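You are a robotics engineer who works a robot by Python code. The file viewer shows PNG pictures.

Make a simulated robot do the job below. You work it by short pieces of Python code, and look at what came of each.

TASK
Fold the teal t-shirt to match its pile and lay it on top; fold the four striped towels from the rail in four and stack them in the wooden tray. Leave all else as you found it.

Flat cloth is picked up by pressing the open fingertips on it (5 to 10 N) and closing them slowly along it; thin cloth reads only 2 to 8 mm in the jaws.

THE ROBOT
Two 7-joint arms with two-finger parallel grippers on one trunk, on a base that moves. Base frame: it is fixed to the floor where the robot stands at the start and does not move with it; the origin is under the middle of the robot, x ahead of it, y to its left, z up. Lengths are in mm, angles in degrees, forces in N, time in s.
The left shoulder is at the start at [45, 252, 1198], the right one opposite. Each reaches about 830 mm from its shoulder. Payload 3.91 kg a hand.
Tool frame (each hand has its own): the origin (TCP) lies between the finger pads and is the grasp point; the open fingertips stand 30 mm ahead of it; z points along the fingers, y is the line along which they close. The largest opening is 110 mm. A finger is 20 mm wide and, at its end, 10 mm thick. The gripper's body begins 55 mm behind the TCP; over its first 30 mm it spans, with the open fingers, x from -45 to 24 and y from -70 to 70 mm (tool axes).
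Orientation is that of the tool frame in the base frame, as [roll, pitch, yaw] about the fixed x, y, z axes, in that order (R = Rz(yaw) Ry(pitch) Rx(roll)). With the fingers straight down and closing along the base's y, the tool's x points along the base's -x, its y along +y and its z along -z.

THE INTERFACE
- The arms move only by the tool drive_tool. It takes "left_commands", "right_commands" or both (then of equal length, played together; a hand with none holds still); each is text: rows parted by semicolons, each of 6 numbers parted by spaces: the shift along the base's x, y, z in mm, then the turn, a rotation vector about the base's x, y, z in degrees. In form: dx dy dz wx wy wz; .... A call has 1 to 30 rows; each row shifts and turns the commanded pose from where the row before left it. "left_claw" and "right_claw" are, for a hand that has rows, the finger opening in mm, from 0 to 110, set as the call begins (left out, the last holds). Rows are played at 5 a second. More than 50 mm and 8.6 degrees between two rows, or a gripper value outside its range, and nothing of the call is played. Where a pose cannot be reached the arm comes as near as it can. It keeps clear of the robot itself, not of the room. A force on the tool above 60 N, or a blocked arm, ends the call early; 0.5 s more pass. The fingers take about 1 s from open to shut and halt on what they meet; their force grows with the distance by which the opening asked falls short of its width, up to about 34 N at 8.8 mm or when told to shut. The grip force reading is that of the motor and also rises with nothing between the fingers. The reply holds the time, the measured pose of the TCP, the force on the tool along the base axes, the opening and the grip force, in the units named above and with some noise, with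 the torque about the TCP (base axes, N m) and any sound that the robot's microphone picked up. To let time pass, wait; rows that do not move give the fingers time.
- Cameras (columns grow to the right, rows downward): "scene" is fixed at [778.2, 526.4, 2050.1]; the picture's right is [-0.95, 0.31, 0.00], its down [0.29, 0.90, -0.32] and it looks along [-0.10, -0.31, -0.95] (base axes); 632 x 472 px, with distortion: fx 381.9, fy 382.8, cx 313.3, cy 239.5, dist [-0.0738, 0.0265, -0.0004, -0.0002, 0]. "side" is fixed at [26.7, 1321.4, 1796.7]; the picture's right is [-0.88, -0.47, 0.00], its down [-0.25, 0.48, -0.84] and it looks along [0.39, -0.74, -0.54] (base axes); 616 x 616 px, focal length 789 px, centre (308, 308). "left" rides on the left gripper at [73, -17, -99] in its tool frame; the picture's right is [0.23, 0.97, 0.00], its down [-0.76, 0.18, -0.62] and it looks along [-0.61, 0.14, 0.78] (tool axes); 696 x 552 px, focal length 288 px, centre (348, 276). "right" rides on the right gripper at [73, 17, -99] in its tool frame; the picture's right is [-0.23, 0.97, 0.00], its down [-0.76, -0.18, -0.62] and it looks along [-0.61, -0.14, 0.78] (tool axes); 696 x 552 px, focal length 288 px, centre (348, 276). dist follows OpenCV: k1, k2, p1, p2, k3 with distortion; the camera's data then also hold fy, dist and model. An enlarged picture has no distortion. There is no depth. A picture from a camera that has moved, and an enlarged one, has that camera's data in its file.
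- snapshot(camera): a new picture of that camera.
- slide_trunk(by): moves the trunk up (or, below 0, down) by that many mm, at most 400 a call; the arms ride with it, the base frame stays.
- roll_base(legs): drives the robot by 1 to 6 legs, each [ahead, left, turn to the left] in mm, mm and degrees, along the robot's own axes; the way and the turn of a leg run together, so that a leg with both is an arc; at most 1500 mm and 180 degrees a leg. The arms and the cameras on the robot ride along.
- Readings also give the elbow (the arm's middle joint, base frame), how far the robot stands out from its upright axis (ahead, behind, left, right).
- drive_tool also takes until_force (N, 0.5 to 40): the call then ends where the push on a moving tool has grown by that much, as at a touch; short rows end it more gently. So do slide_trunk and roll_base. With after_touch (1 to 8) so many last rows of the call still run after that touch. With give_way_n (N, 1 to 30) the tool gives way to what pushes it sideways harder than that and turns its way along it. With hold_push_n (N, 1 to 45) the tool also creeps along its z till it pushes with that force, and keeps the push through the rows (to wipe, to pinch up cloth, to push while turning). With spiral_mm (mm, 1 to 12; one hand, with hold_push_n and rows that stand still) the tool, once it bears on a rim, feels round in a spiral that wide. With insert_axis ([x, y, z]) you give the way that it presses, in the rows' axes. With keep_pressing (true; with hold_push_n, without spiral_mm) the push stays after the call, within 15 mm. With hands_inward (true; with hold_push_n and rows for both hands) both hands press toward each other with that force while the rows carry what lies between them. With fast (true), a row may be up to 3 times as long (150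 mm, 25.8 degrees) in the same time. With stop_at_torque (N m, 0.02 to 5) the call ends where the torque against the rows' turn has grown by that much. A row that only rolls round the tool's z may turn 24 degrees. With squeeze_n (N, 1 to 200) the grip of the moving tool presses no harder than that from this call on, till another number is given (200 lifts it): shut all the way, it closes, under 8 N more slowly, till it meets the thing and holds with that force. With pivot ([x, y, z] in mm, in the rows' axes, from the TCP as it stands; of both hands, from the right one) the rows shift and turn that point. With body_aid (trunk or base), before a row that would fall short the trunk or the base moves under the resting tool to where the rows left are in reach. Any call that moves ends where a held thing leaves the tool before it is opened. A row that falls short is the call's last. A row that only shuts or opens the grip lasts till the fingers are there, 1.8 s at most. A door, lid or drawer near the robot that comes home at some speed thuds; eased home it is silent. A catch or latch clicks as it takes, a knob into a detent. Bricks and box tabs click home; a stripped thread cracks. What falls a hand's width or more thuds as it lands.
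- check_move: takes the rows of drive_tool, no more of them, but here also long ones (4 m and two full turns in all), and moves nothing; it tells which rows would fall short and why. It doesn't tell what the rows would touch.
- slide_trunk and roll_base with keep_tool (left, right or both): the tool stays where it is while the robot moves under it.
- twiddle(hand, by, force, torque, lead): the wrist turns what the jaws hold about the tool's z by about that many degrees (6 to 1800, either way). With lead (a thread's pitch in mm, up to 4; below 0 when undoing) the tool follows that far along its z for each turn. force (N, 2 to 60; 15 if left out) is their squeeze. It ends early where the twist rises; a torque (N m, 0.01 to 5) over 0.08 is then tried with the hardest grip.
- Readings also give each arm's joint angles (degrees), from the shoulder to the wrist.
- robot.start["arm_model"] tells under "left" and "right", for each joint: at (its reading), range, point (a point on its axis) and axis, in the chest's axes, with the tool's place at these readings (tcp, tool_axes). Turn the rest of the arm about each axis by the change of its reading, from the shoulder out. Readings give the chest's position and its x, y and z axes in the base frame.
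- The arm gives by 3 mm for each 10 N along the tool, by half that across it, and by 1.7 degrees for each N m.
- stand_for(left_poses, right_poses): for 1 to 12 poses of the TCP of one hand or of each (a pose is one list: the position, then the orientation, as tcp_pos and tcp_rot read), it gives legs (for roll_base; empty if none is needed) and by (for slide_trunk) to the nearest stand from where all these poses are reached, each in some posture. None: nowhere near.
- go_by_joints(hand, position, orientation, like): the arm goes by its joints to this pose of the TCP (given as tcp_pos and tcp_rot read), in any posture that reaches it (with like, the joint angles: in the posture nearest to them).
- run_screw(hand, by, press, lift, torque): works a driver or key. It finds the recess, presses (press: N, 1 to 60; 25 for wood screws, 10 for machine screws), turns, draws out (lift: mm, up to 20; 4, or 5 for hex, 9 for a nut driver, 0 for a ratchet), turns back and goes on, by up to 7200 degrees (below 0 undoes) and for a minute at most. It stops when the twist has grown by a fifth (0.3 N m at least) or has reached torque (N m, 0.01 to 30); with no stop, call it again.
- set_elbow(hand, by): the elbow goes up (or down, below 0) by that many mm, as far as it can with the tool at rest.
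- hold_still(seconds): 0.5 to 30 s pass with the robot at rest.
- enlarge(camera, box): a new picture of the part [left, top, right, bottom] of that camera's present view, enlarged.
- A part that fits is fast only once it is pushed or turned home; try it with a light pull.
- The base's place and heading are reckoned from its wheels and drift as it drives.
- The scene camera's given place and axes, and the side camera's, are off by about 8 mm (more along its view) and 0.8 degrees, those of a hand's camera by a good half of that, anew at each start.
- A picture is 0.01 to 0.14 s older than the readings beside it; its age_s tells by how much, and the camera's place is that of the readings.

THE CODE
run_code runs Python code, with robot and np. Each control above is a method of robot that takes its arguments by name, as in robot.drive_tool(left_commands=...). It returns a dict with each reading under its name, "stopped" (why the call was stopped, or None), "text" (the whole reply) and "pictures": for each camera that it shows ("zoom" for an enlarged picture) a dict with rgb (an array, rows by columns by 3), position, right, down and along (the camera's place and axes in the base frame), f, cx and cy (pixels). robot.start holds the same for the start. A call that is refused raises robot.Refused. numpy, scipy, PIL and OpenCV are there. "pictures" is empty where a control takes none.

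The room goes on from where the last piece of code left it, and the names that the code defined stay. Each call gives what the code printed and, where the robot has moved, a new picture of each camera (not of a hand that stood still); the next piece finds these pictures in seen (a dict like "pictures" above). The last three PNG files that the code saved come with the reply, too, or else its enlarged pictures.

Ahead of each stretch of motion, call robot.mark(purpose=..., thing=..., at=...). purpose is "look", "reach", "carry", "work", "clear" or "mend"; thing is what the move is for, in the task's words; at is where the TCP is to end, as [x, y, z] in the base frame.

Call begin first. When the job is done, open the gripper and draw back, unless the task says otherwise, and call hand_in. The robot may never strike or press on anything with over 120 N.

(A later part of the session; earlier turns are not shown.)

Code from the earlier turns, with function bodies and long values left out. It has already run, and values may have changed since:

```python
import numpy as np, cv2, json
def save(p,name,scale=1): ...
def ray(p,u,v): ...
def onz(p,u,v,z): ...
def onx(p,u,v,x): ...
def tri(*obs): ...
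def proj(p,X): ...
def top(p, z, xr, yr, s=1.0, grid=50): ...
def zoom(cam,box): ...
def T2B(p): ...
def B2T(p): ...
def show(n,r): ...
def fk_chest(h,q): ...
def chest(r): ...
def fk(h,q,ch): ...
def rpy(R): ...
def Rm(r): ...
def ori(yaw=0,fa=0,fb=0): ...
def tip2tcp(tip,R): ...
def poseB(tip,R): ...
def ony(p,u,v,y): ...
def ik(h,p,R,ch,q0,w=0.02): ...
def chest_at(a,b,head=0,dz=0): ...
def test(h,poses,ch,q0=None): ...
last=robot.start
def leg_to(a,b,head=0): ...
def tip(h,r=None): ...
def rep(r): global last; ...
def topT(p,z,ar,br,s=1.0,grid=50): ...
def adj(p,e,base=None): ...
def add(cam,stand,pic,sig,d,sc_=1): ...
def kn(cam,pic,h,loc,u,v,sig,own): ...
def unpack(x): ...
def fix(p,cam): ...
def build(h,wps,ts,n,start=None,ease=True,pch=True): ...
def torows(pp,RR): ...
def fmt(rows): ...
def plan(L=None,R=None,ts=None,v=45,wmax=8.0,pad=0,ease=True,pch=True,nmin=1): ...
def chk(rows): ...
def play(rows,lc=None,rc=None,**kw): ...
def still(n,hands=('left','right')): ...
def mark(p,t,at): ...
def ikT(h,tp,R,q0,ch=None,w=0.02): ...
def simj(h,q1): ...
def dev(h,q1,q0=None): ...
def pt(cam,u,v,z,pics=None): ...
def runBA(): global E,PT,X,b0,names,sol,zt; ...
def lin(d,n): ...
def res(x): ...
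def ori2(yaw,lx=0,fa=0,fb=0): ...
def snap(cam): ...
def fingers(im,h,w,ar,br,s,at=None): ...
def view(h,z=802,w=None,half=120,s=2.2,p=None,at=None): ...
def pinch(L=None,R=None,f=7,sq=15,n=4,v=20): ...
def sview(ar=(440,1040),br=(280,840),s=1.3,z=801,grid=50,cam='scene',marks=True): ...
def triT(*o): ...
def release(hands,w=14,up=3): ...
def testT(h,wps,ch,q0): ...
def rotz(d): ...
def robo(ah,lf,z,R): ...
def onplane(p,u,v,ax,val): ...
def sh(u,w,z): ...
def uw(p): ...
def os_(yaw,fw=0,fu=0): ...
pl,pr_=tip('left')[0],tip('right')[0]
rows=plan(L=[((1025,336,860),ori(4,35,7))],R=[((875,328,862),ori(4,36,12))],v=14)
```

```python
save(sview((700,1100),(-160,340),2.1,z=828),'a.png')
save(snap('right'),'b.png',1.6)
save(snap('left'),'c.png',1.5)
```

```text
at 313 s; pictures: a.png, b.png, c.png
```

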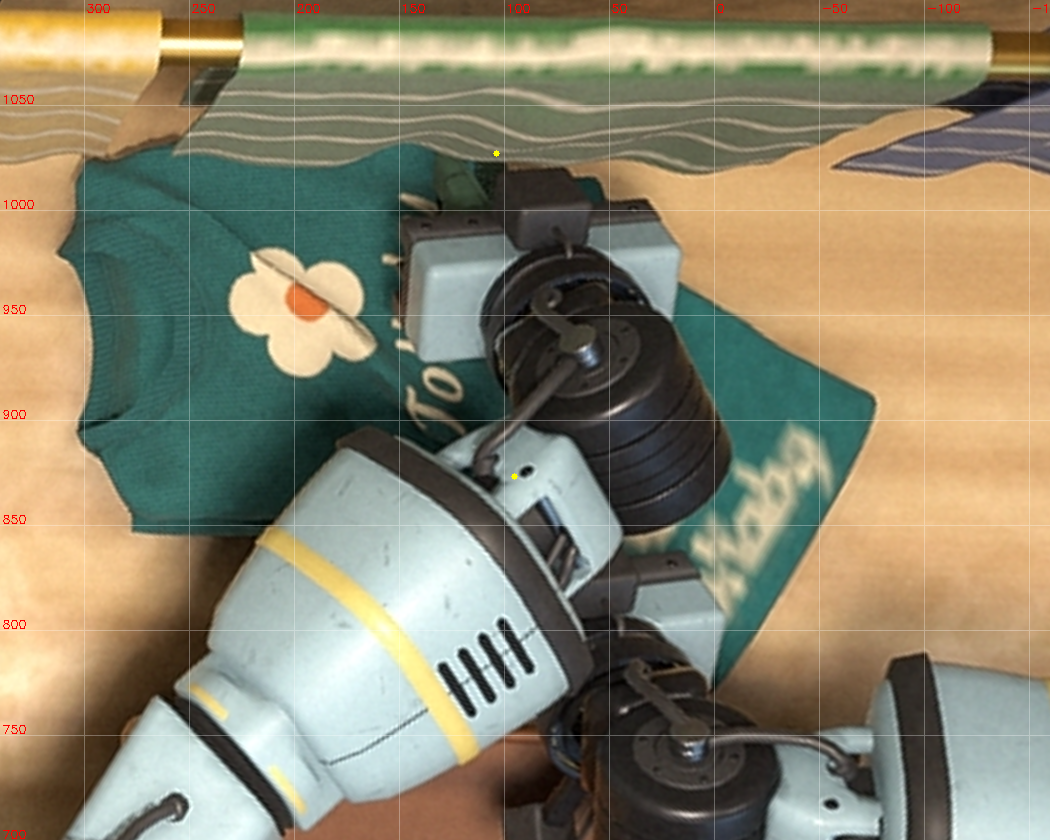

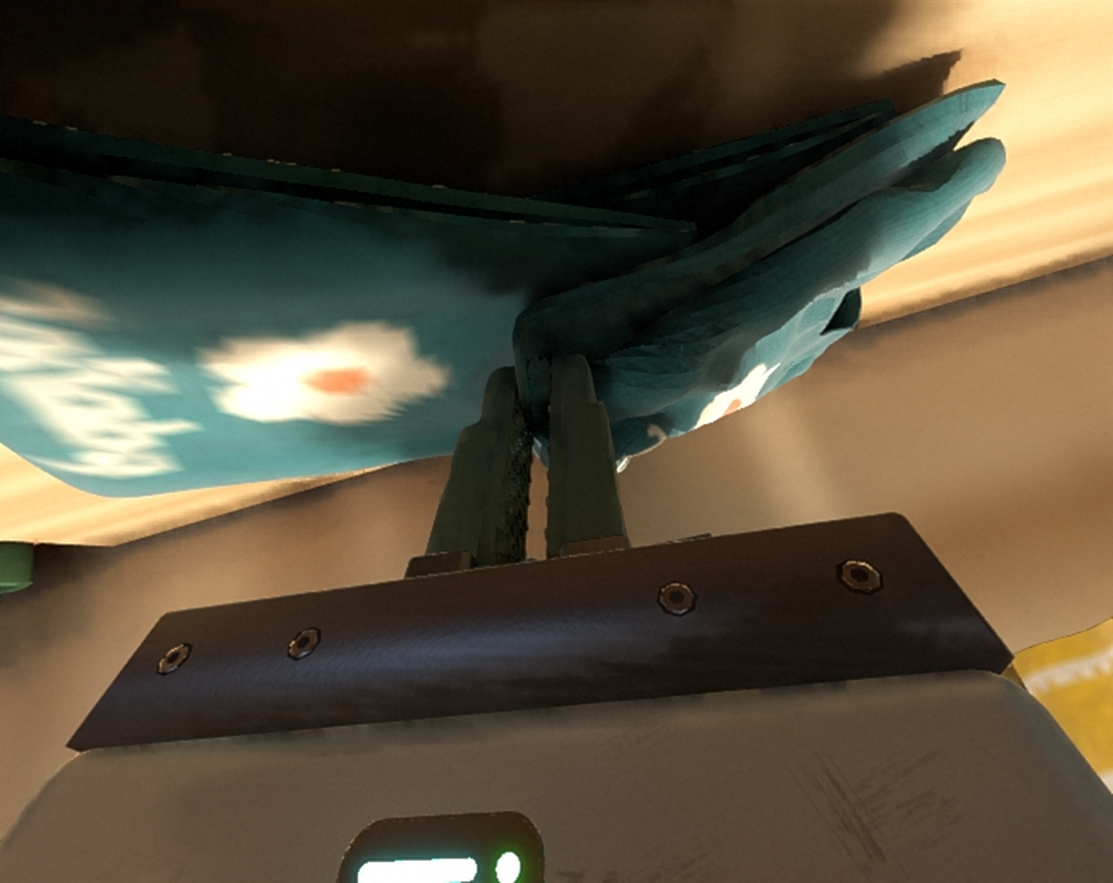

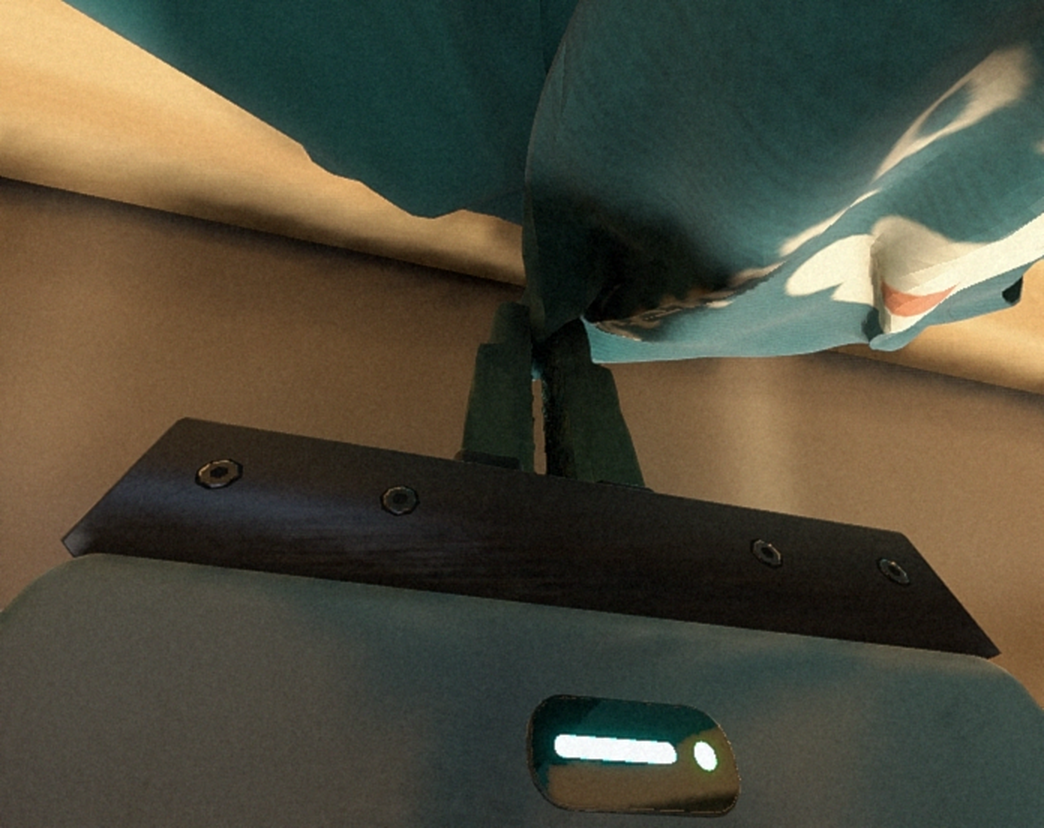

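```python
mark('mend','pile of t-shirts',(810,-78,875))
play(plan(R=[((872,101,848),ori(4,36,12))],v=8))
release(('right',),w=22,up=1)
def op(hd,lean): return rotz(hd)@ori(90,0,lean)
rows=plan(R=[((850,88,885),ori(8,34,14)),((815,10,915),rotz(-15)@ori(45,20,25)),((806,-84,880),op(-33,38))],v=38)
if chk(rows):
    play({'right':rows['right'][:3]})
    play({'right':rows['right'][3:]},rc=100)
save(sview((700,1100),(-160,340),2.1,z=825),'a.png')
save(zoom('side',[40,250,290,500]),'b.png',1.5)
```

```text
t 313.8 stopped None base [344. 116.] 3.1 chest [ 369.  117. 1205.]
  left tip [1022.1  109.7  859.7] z [ 0.57  0.12 -0.81] y [-0.09  0.99  0.08] F [ 0.2 -0.6  0.5] w 6.8 gf 15.9 q [ 87. -10. -77.  44.  29. -69.  61.] el [ 679.  299. 1079.]
  right tip [872.2 100.7 851.2] z [ 0.59  0.19 -0.78] y [-0.12  0.98  0.15] F [0.7 0.3 4.8] w 8.8 gf 15.7 q [  94.   26. -103.  107.   31.  -67.   97.] el [ 705. -236. 1107.]
  > right joints allow a turn about the tool's z of: [80.0, -180.0]
  > stops so far: 1
t 314.7 stopped None base [344. 116.] 3.1 chest [ 369.  117. 1205.]
  left tip [1022.4  109.7  859.7] z [ 0.57  0.12 -0.81] y [-0.09  0.99  0.08] F [ 0.2 -0.4  0.5] w 6.8 gf 15.7 q [ 87. -10. -77.  44.  29. -70.  61.] el [ 679.  299. 1079.]
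  right tip [871.9 100.6 848.9] z [ 0.58  0.2  -0.79] y [-0.12  0.98  0.16] F [-0.1  0.   0.4] w 21.8 gf 0.1 q [  94.   26. -102.  107.   31.  -66.   97.] el [ 705. -237. 1106.]
  > right joints allow a turn about the tool's z of: [80.0, -180.0]
  > stops so far: 1
9 rows: every row is in reach
t 316.0 stopped None base [344. 116.] 3.1 chest [ 369.  118. 1206.]
  left tip [1022.3  109.8  859.1] z [ 0.57  0.12 -0.81] y [-0.09  0.99  0.08] F [ 0.3 -0.6  0.6] w 6.8 gf 16.5 q [ 87. -10. -77.  44.  29. -69.  61.] el [ 678.  298. 1080.]
  right tip [834.1  65.3 901.5] z [ 0.51  0.26 -0.82] y [-0.31  0.94  0.11] F [ 0.3  0.5 -0.3] w 21.8 gf 0.1 q [ 102.   36. -103.  121.   41.  -64.   85.] el [ 691. -292. 1153.]
  > right joints allow a turn about the tool's z of: [160.0, -300.0]
  > stops so far: 1
t 317.7 stopped None base [344. 116.] 3.1 chest [ 370.  117. 1204.]
  left tip [1022.5  109.9  859.6] z [ 0.57  0.12 -0.81] y [-0.09  0.99  0.08] F [ 0.2 -0.4  0.6] w 6.8 gf 16.3 q [ 87. -10. -77.  44.  29. -70.  61.] el [ 679.  299. 1078.]
  right tip [806.4 -83.7 880.8] z [ 0.34  0.51 -0.79] y [-0.84  0.55 -0.  ] F [ 0.2 -0.  -0.4] w 99.7 gf 0.0 q [ 112.   67. -121.  122.   70.  -28.    7.] el [ 569. -422. 1189.]
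  > right joints allow a turn about the tool's z of: [170.0, -190.0]
  > stops so far: 1
at 318 s; pictures: scene, right, side, a.png, b.png
```

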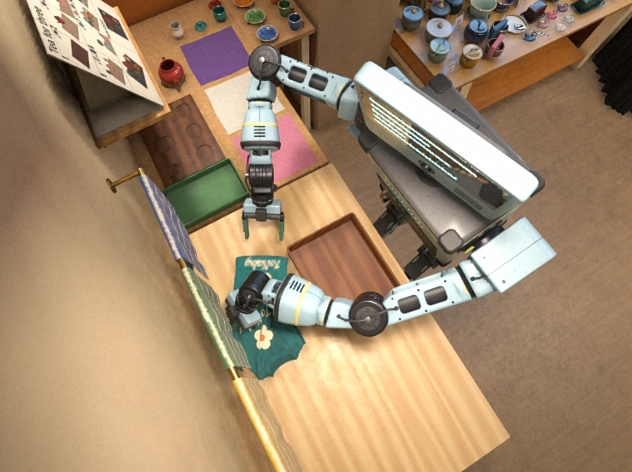

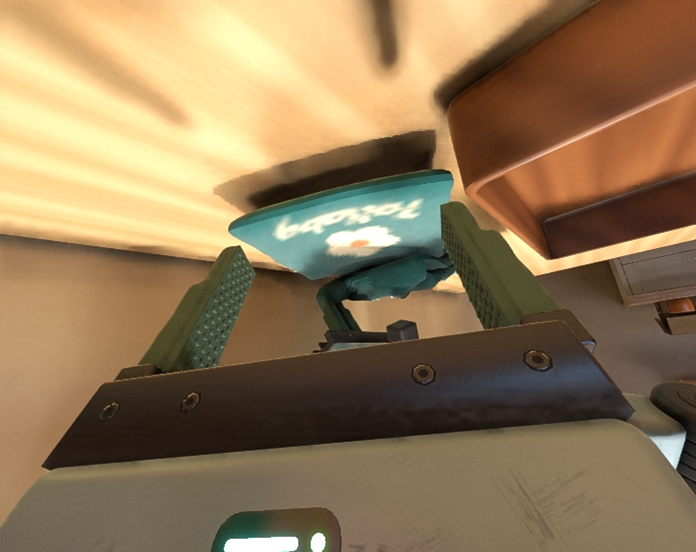

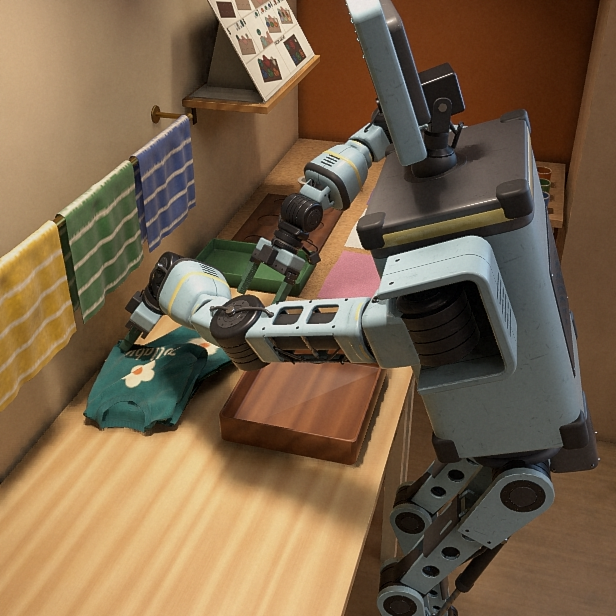

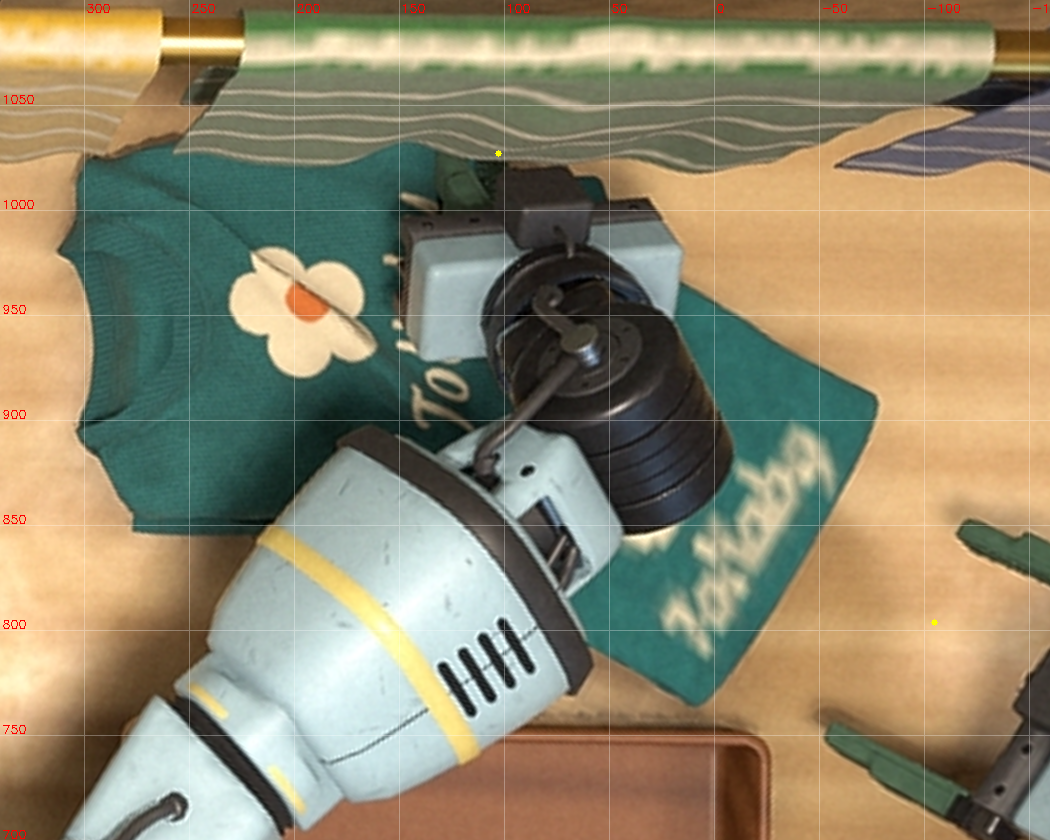

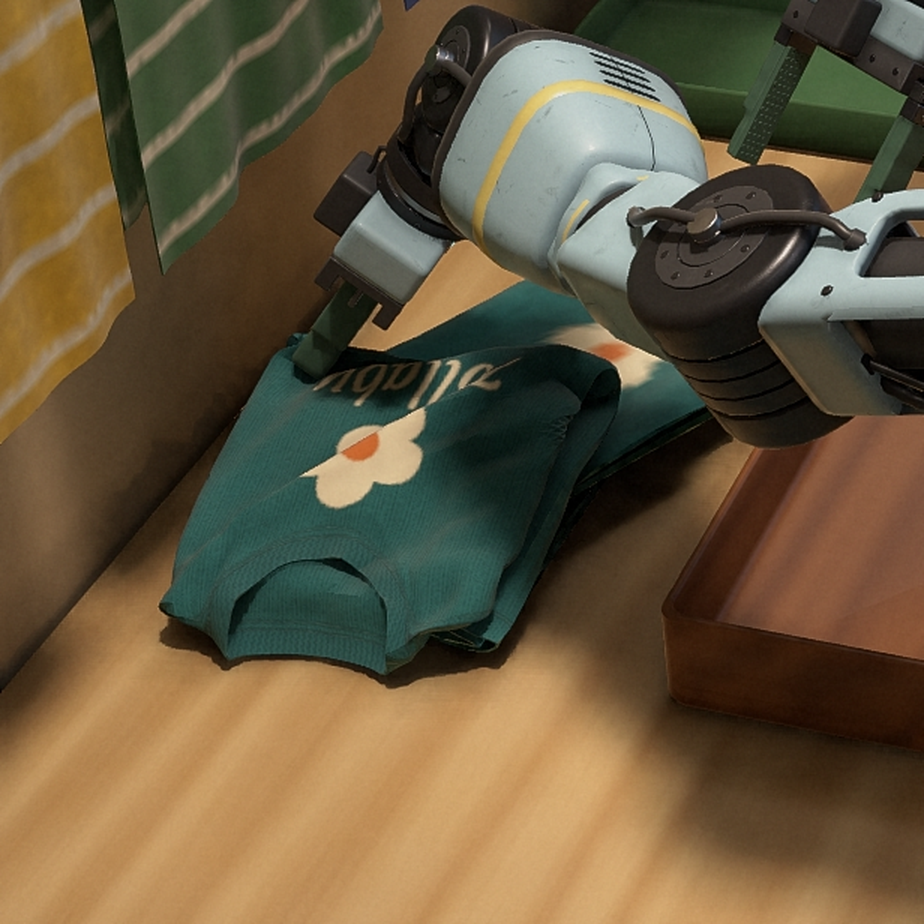

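```python
pz=fix(zoom('right',[200,110,480,330]),'right');save(pz,'a.png',1.5)
pc=fix(zoom('scene',[220,235,310,305]),'scene');save(pc,'b.png',1.5)
print(pz['rgb'].shape,pc['rgb'].shape)
```

```text
(552, 696, 3) (472, 632, 3)
at 318 s; pictures: a.png, b.png
```

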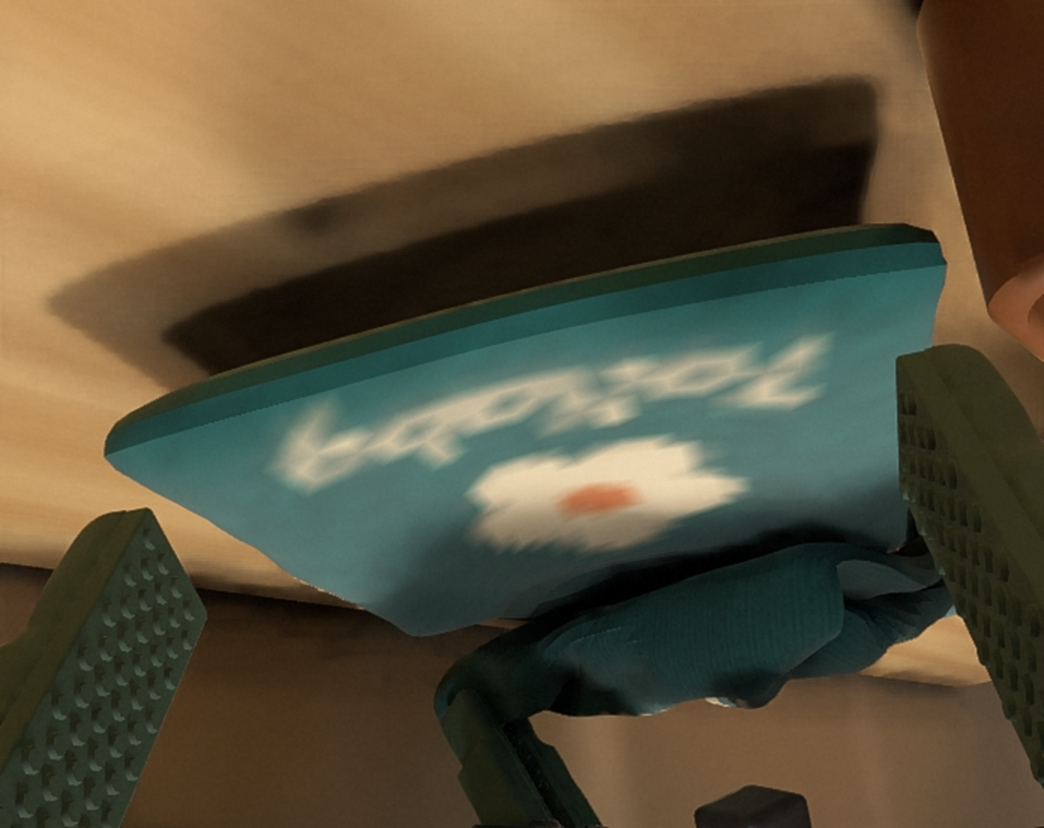

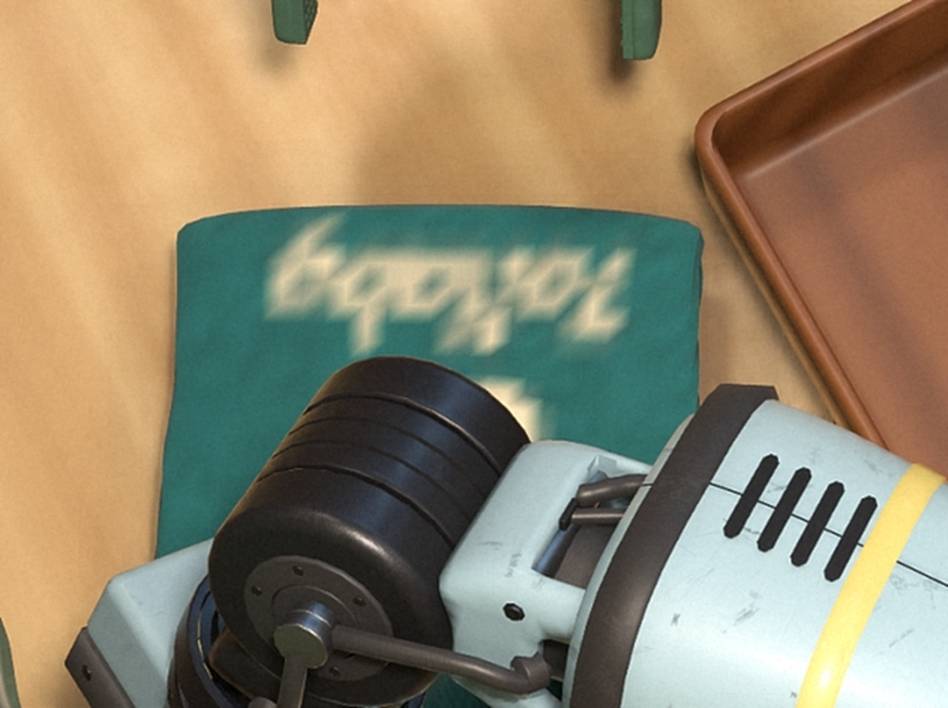

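```python
k=1/1.5
print('near',triT((pz,944*k,258*k),(pc,703*k,238*k)))
print('far',triT((pz,106*k,452*k),(pc,178*k,234*k)))
print('T foot',triT((pz,828*k,340*k),(pc,632*k,252*k)))
print('y tail',triT((pz,330*k,402*k),(pc,343*k,216*k)))
for nm,u,v in(('edge bottom mid',560,285),('edge mid',560,305),('edge top',560,325)):
    print(nm,[B2T(onz(pz,u*k,v*k,z)).round(0) for z in (805,815,825,835)])
print([B2T(onz(pc,u*k,v*k,822)).round(0) for u,v in((440,205),(260,207),(620,211))])
```

```text
near (array([769. ,  10.8, 825.2]), [5.4, 5.4])
far (array([915.6, -81.5, 827.1]), [7.2, 7.2])
T foot (array([792.1,   4.8, 833.3]), [5.8, 5.8])
y tail (array([867.4, -58.1, 830. ]), [7.6, 7.6])
edge bottom mid [array([844., -21., 805.]), array([834., -34., 815.]), array([824., -46., 825.]), array([814., -59., 835.])]
edge mid [array([849., -15., 805.]), array([839., -28., 815.]), array([829., -41., 825.]), array([818., -54., 835.])]
edge top [array([855.,  -9., 805.]), array([844., -22., 815.]), array([834., -36., 825.]), array([823., -50., 835.])]
[array([833., -42., 822.]), array([884., -72., 822.]), array([783., -10., 822.])]
at 318 s; pictures: none, as the robot has not moved
```

```python
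mark('mend','teal t-shirt',(948,104,850))
play(plan(L=[((1021,108,846),ori(4,35,10))],v=8))
release(('left',),w=24,up=1)
rows=plan(L=[((1002,104,875),ori(4,33,8)),((950,106,892),ori(4,26,-6))],v=25)
if chk(rows):
    play(rows,lc=42)
save(view('left',850,half=100,s=4),'a.png')
save(zoom('side',[60,280,250,470]),'b.png',1.5)
save(zoom('right',[290,220,480,340]),'c.png',1.4)
```

```text
t 318.6 stopped None base [344. 116.] 3.1 chest [ 369.  117. 1204.]
  left tip [1020.7  108.6  847.2] z [ 0.57  0.16 -0.8 ] y [-0.11  0.99  0.12] F [ 1.  -0.2  2.4] w 6.8 gf 16.2 q [ 86. -13. -78.  39.  28. -69.  61.] el [ 674.  281. 1077.]
  right tip [806.4 -84.1 880.6] z [ 0.34  0.51 -0.79] y [-0.84  0.55 -0.  ] F [ 0.2 -0.1 -0.5] w 99.7 gf 0.1 q [ 112.   67. -121.  122.   70.  -28.    7.] el [ 569. -422. 1189.]
  > left joints allow a turn about the tool's z of: [240.0, -120.0]
  > stops so far: 1
t 319.3 stopped None base [344. 116.] 3.1 chest [ 370.  117. 1204.]
  left tip [1020.1  107.6  846.6] z [ 0.57  0.16 -0.8 ] y [-0.11  0.99  0.12] F [ 0.5 -0.7  0.5] w 24.0 gf 0.1 q [ 86. -13. -78.  39.  27. -69.  61.] el [ 674.  281. 1077.]
  right tip [806.4 -84.1 880.6] z [ 0.34  0.51 -0.79] y [-0.84  0.55 -0.  ] F [ 0.1  0.1 -0.5] w 99.7 gf 0.0 q [ 112.   67. -121.  122.   70.  -28.    7.] el [ 569. -422. 1189.]
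  > left joints allow a turn about the tool's z of: [240.0, -120.0]
  > stops so far: 1
5 rows: every row is in reach
t 320.9 stopped None base [344. 116.] 3.1 chest [ 370.  117. 1205.]
  left tip [950.9 106.4 892.8] z [ 0.44 -0.1  -0.89] y [-0.04  0.99 -0.13] F [ 0.2 -0.5  0.1] w 41.8 gf 0.0 q [ 83.   4. -69.  74.  39. -80.  64.] el [ 679.  380. 1057.]
  right tip [806.4 -84.3 880.6] z [ 0.34  0.51 -0.79] y [-0.84  0.55 -0.  ] F [ 0.3 -0.1 -0.7] w 99.7 gf 0.0 q [ 112.   67. -121.  122.   70.  -28.    7.] el [ 569. -422. 1189.]
  > left joints allow a turn about the tool's z of: [250.0, -130.0]
  > stops so far: 1
at 321 s; pictures: scene, left, side, a.png, b.png, c.png
```

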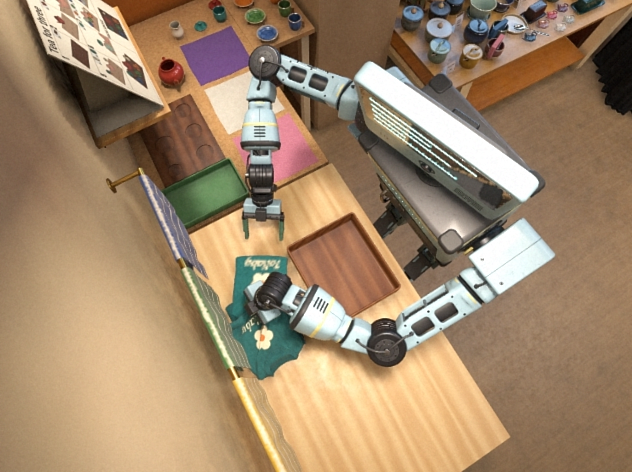

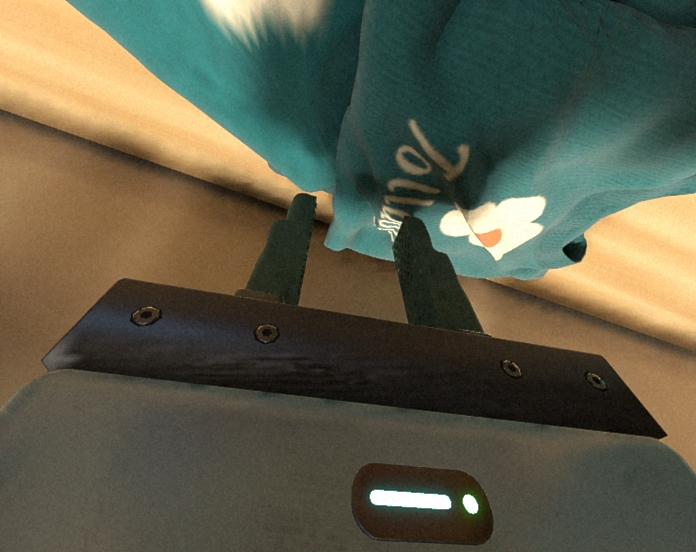

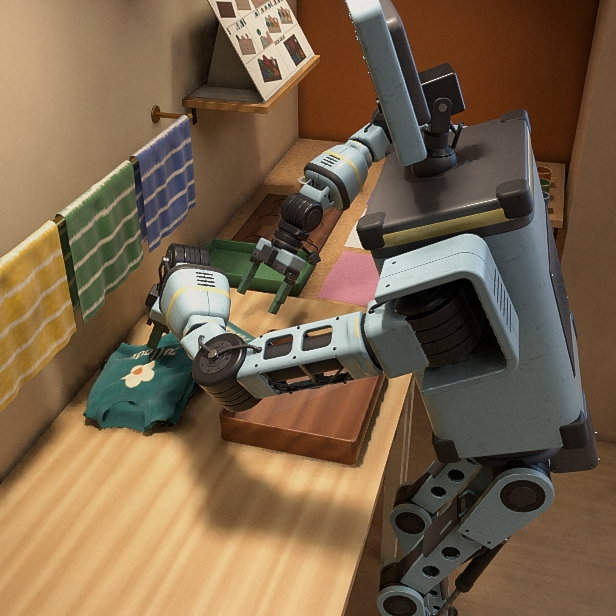

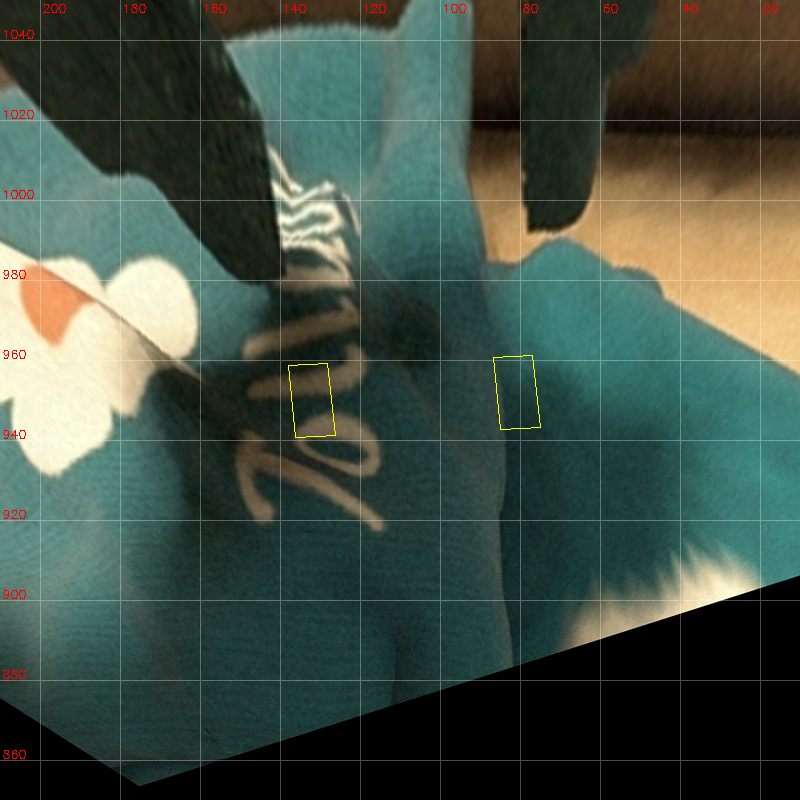

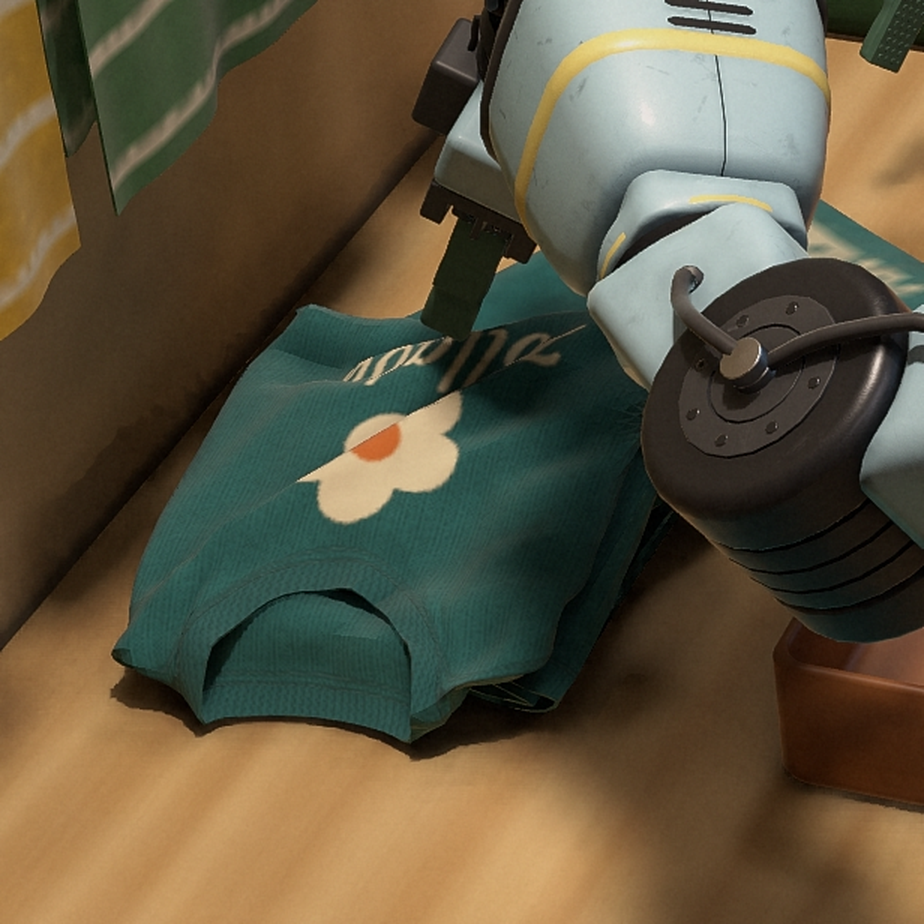

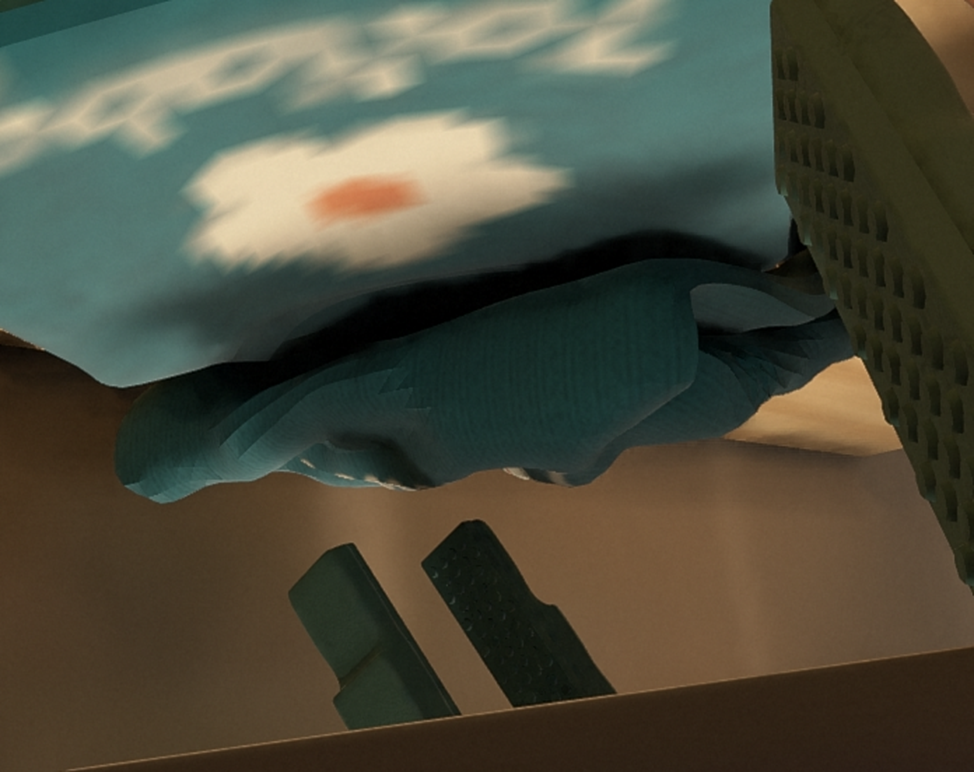

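```python
play(plan(L=[((948,103,865),ori(4,24,0)),((948,103,839),ori(4,24,4))],v=18))
play(still(3,('left',)),lc=0,squeeze_n=18)
def pushpose(fm,hd,lean,gap=0,z=822,off=0):
    R=rotz(hd);u=R@[0,1,0];w=R@[1,0,0]
    # leading corner of the fingertip at the fold edge, at height z
    c=np.r_[fm,z]-u*(gap+10*np.cos(np.radians(lean)))+w*off-[0,0,10*np.sin(np.radians(lean))]
    return (c,op(hd,lean))
if last['left_grip_width']>3:
    rows=plan(L=[((948,101,868),ori(4,26,-12))],R=[pushpose((835,-41),-31.5,36,gap=14,z=850),pushpose((835,-41),-31.5,36,gap=8,z=822)],v=18)
    if chk(rows): play(rows)
save(zoom('side',[60,250,300,470]),'b.png',1.5)
save(snap('right'),'c.png',1.4)
```

```text
t 322.1 stopped None base [344. 116.] 3.1 chest [ 367.  118. 1205.]
  left tip [948.4 102.7 850. ] z [ 0.42  0.08 -0.91] y [-0.08  1.    0.05] F [-0.3  1.6 23.4] w 42.5 gf 2.2 q [ 83.  -4. -74.  61.  35. -83.  63.] el [ 675.  333. 1057.]
  right tip [804.7 -84.1 880.3] z [ 0.34  0.51 -0.79] y [-0.84  0.55 -0.  ] F [ 0.1  0.2 -0.6] w 99.7 gf 0.0 q [ 112.   67. -121.  121.   70.  -27.    7.] el [ 569. -422. 1189.]
  > left joints allow a turn about the tool's z of: [250.0, -130.0]
  > stops so far: 1
t 325.2 stopped None base [344. 116.] 3.1 chest [ 368.  118. 1205.]
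  left tip [949.6 103.7 850.1] z [ 0.42  0.08 -0.91] y [-0.08  1.    0.05] F [ 2.   3.1 21.3] w 4.8 gf 17.4 q [ 83.  -4. -74.  62.  35. -83.  63.] el [ 675.  334. 1056.]
  right tip [805.4 -83.8 881.2] z [ 0.34  0.51 -0.79] y [-0.84  0.55 -0.01] F [ 0.2  0.1 -0.6] w 99.7 gf 0.1 q [ 112.   67. -121.  121.   70.  -28.    7.] el [ 569. -422. 1189.]
  > left joints allow a turn about the tool's z of: [250.0, -130.0]
  > stops so far: 1
Traceback (most recent call last):
  File "code125", line 9, in <module>
    rows=plan(L=[((948,101,868),ori(4,26,-12))],R=[pushpose((835,-41),-31.5,36,gap=14,z=850),pushpose((835,-41),-31.5,36,gap=8,z=822)],v=18)
  File "code14", line 26, in plan
    ts=np.cumsum(np.max(segs,0))
                 ~~~~~~^^^^^^^^
ValueError: setting an array element with a sequence. The requested array has an inhomogeneous shape after 1 dimensions. The detected shape was (2,) + inhomogeneous part.
at 325 s; pictures: scene, left, side
```

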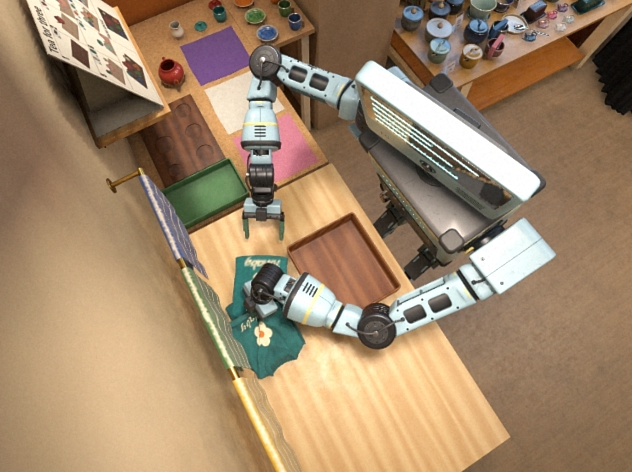

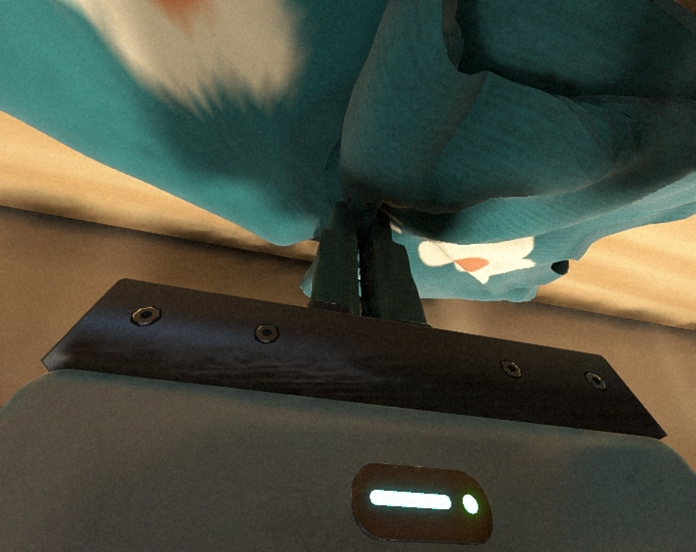

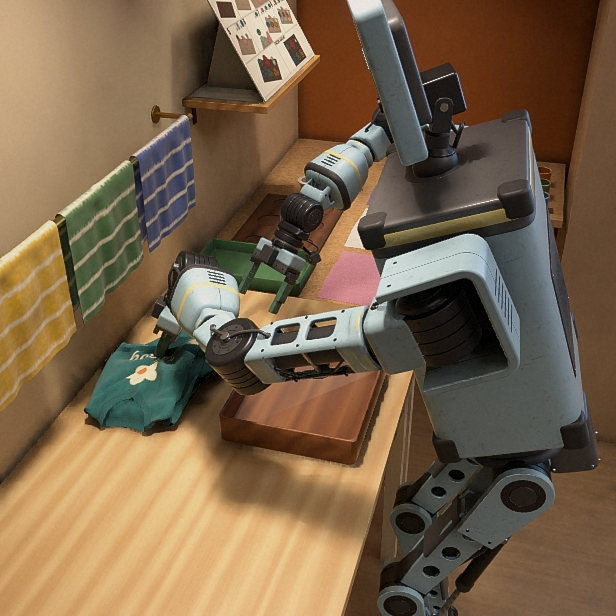

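```python
rows=plan(L=[((949,103,868),ori(4,25,-2)),((949,102,880),ori(4,26,-12))],R=[pushpose((835,-41),-31.5,36,gap=14,z=850),pushpose((835,-41),-31.5,36,gap=8,z=823)],v=18)
if chk(rows): play(rows)
save(zoom('side',[60,250,300,470]),'b.png',1.5)
save(snap('right'),'c.png',1.4)
```

```text
6 rows: every row is in reach
t 327.7 stopped None base [344. 116.] 3.1 chest [ 369.  117. 1205.]
  left tip [947.  100.6 868.2] z [ 0.42 -0.21 -0.88] y [-0.01  0.97 -0.24] F [ 0.4 -0.3 -0.1] w 4.0 gf 15.3 q [ 79.   6. -68.  75.  41. -74.  62.] el [ 668.  392. 1038.]
  right tip [827.5 -54.8 817. ] z [ 0.31  0.51 -0.81] y [-0.86  0.52 -0.  ] F [ 0.2  0.2 -0.3] w 99.7 gf 0.0 q [ 105.   56. -121.  111.   65.  -22.   11.] el [ 621. -383. 1164.]
  > left joints allow a turn about the tool's z of: [250.0, -140.0]
  > right joints allow a turn about the tool's z of: [180.0, -220.0]
  > stops so far: 1
at 328 s; pictures: scene, right, left, side, b.png, c.png
```

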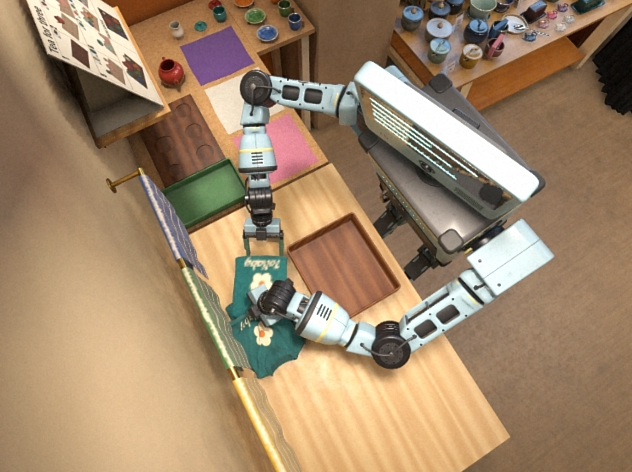

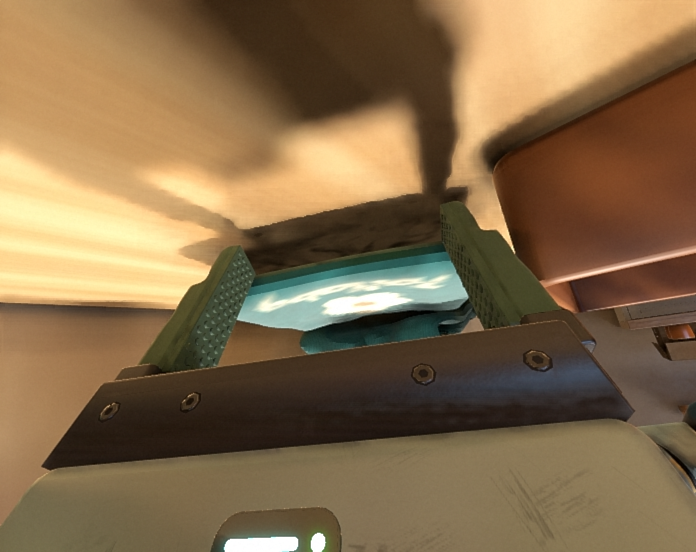

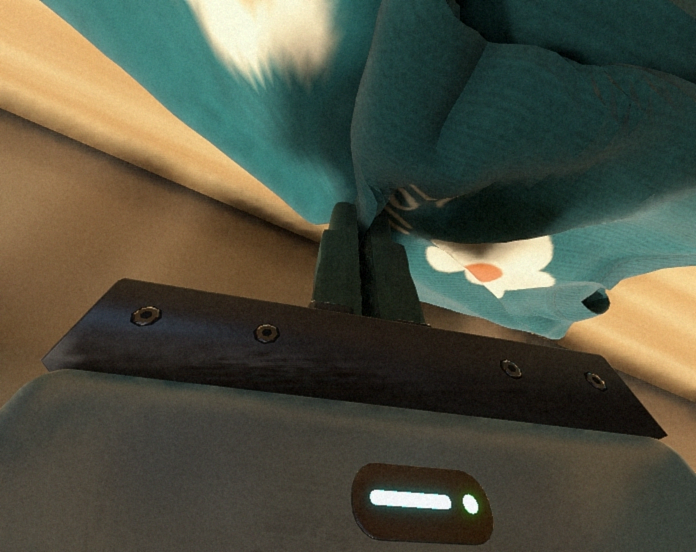

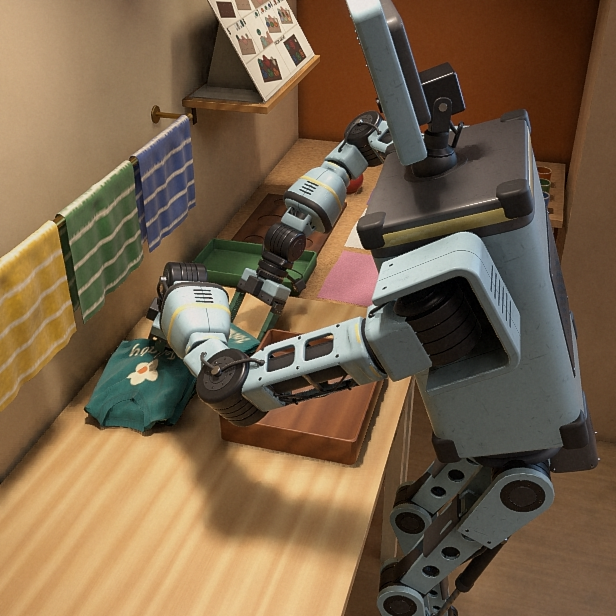

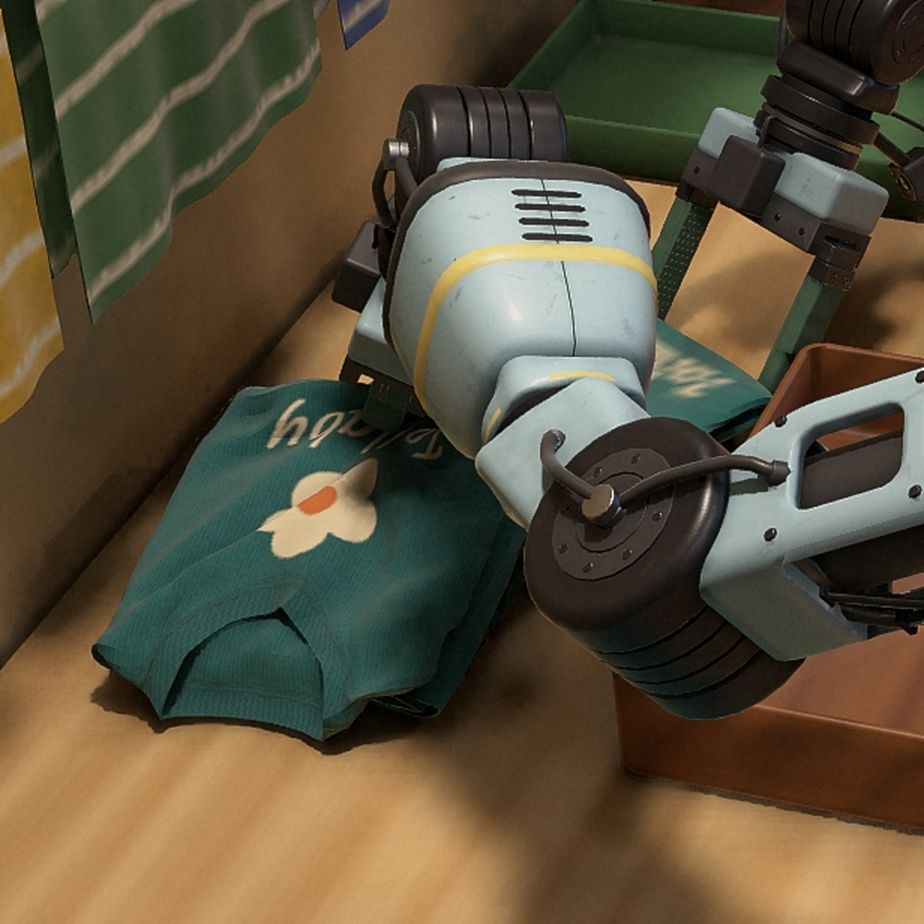

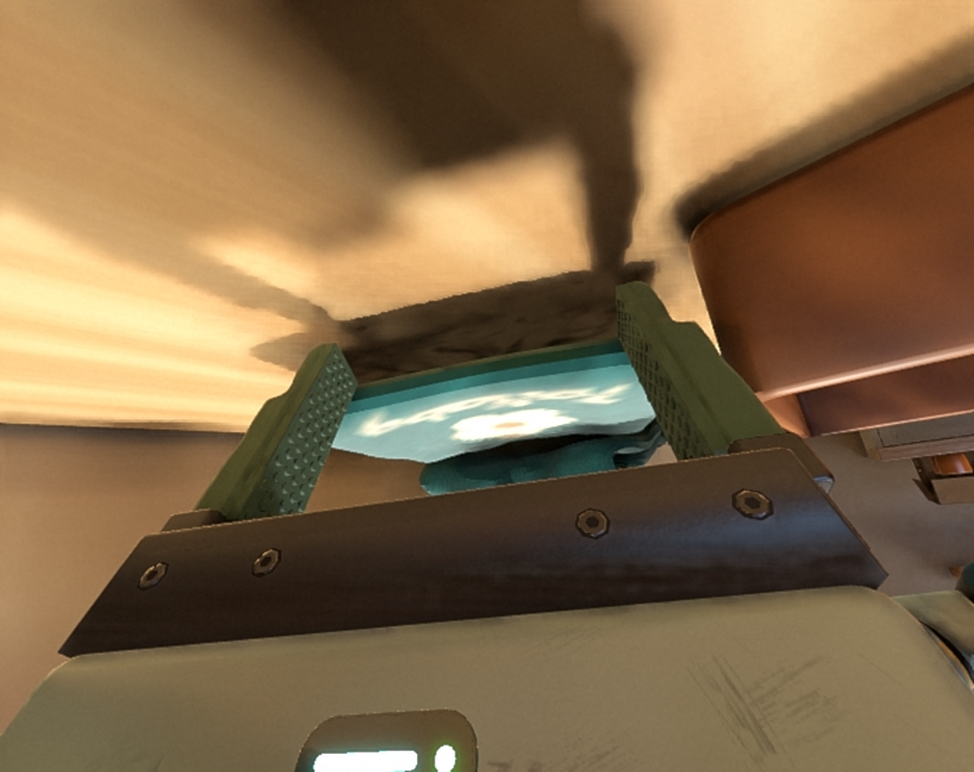

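```python
mark('mend','pile of t-shirts',(948,58,819))
def fm(c,hd): return np.array(c)-111*(rotz(hd)@[0,1,0])[:2]
rows=plan(R=[pushpose(fm((893,54),-31.5),-31.5,36,z=825),pushpose(fm((911,84),-30),-30,36,z=825),pushpose(fm((928,117),-20),-20,37,z=825,off=-3)],v=10)
if chk(rows): play(rows,until_force=5)
save(sview((700,1100),(-160,340),2.1,z=828),'a.png')
save(zoom('side',[60,250,300,470]),'b.png',1.5)
```

```text
10 rows: every row is in reach
t 331.8 stopped None base [344. 116.] 3.1 chest [ 369.  117. 1205.]
  left tip [947.  100.8 867.9] z [ 0.42 -0.21 -0.88] y [-0.02  0.97 -0.23] F [ 0.4 -0.2  0. ] w 4.0 gf 16.0 q [ 79.   6. -68.  75.  41. -74.  62.] el [ 668.  392. 1038.]
  right tip [884.8   6.1 818.6] z [ 0.21  0.56 -0.8 ] y [-0.94  0.35  0.  ] F [-0.1 -1.3 -0.3] w 99.7 gf 0.4 q [ 104.   42. -118.   93.  101.  -23.  -27.] el [ 674. -321. 1158.]
  > right joints allow a turn about the tool's z of: [240.0, -140.0]
  > stops so far: 1
at 332 s; pictures: scene, right, side, a.png, b.png
```

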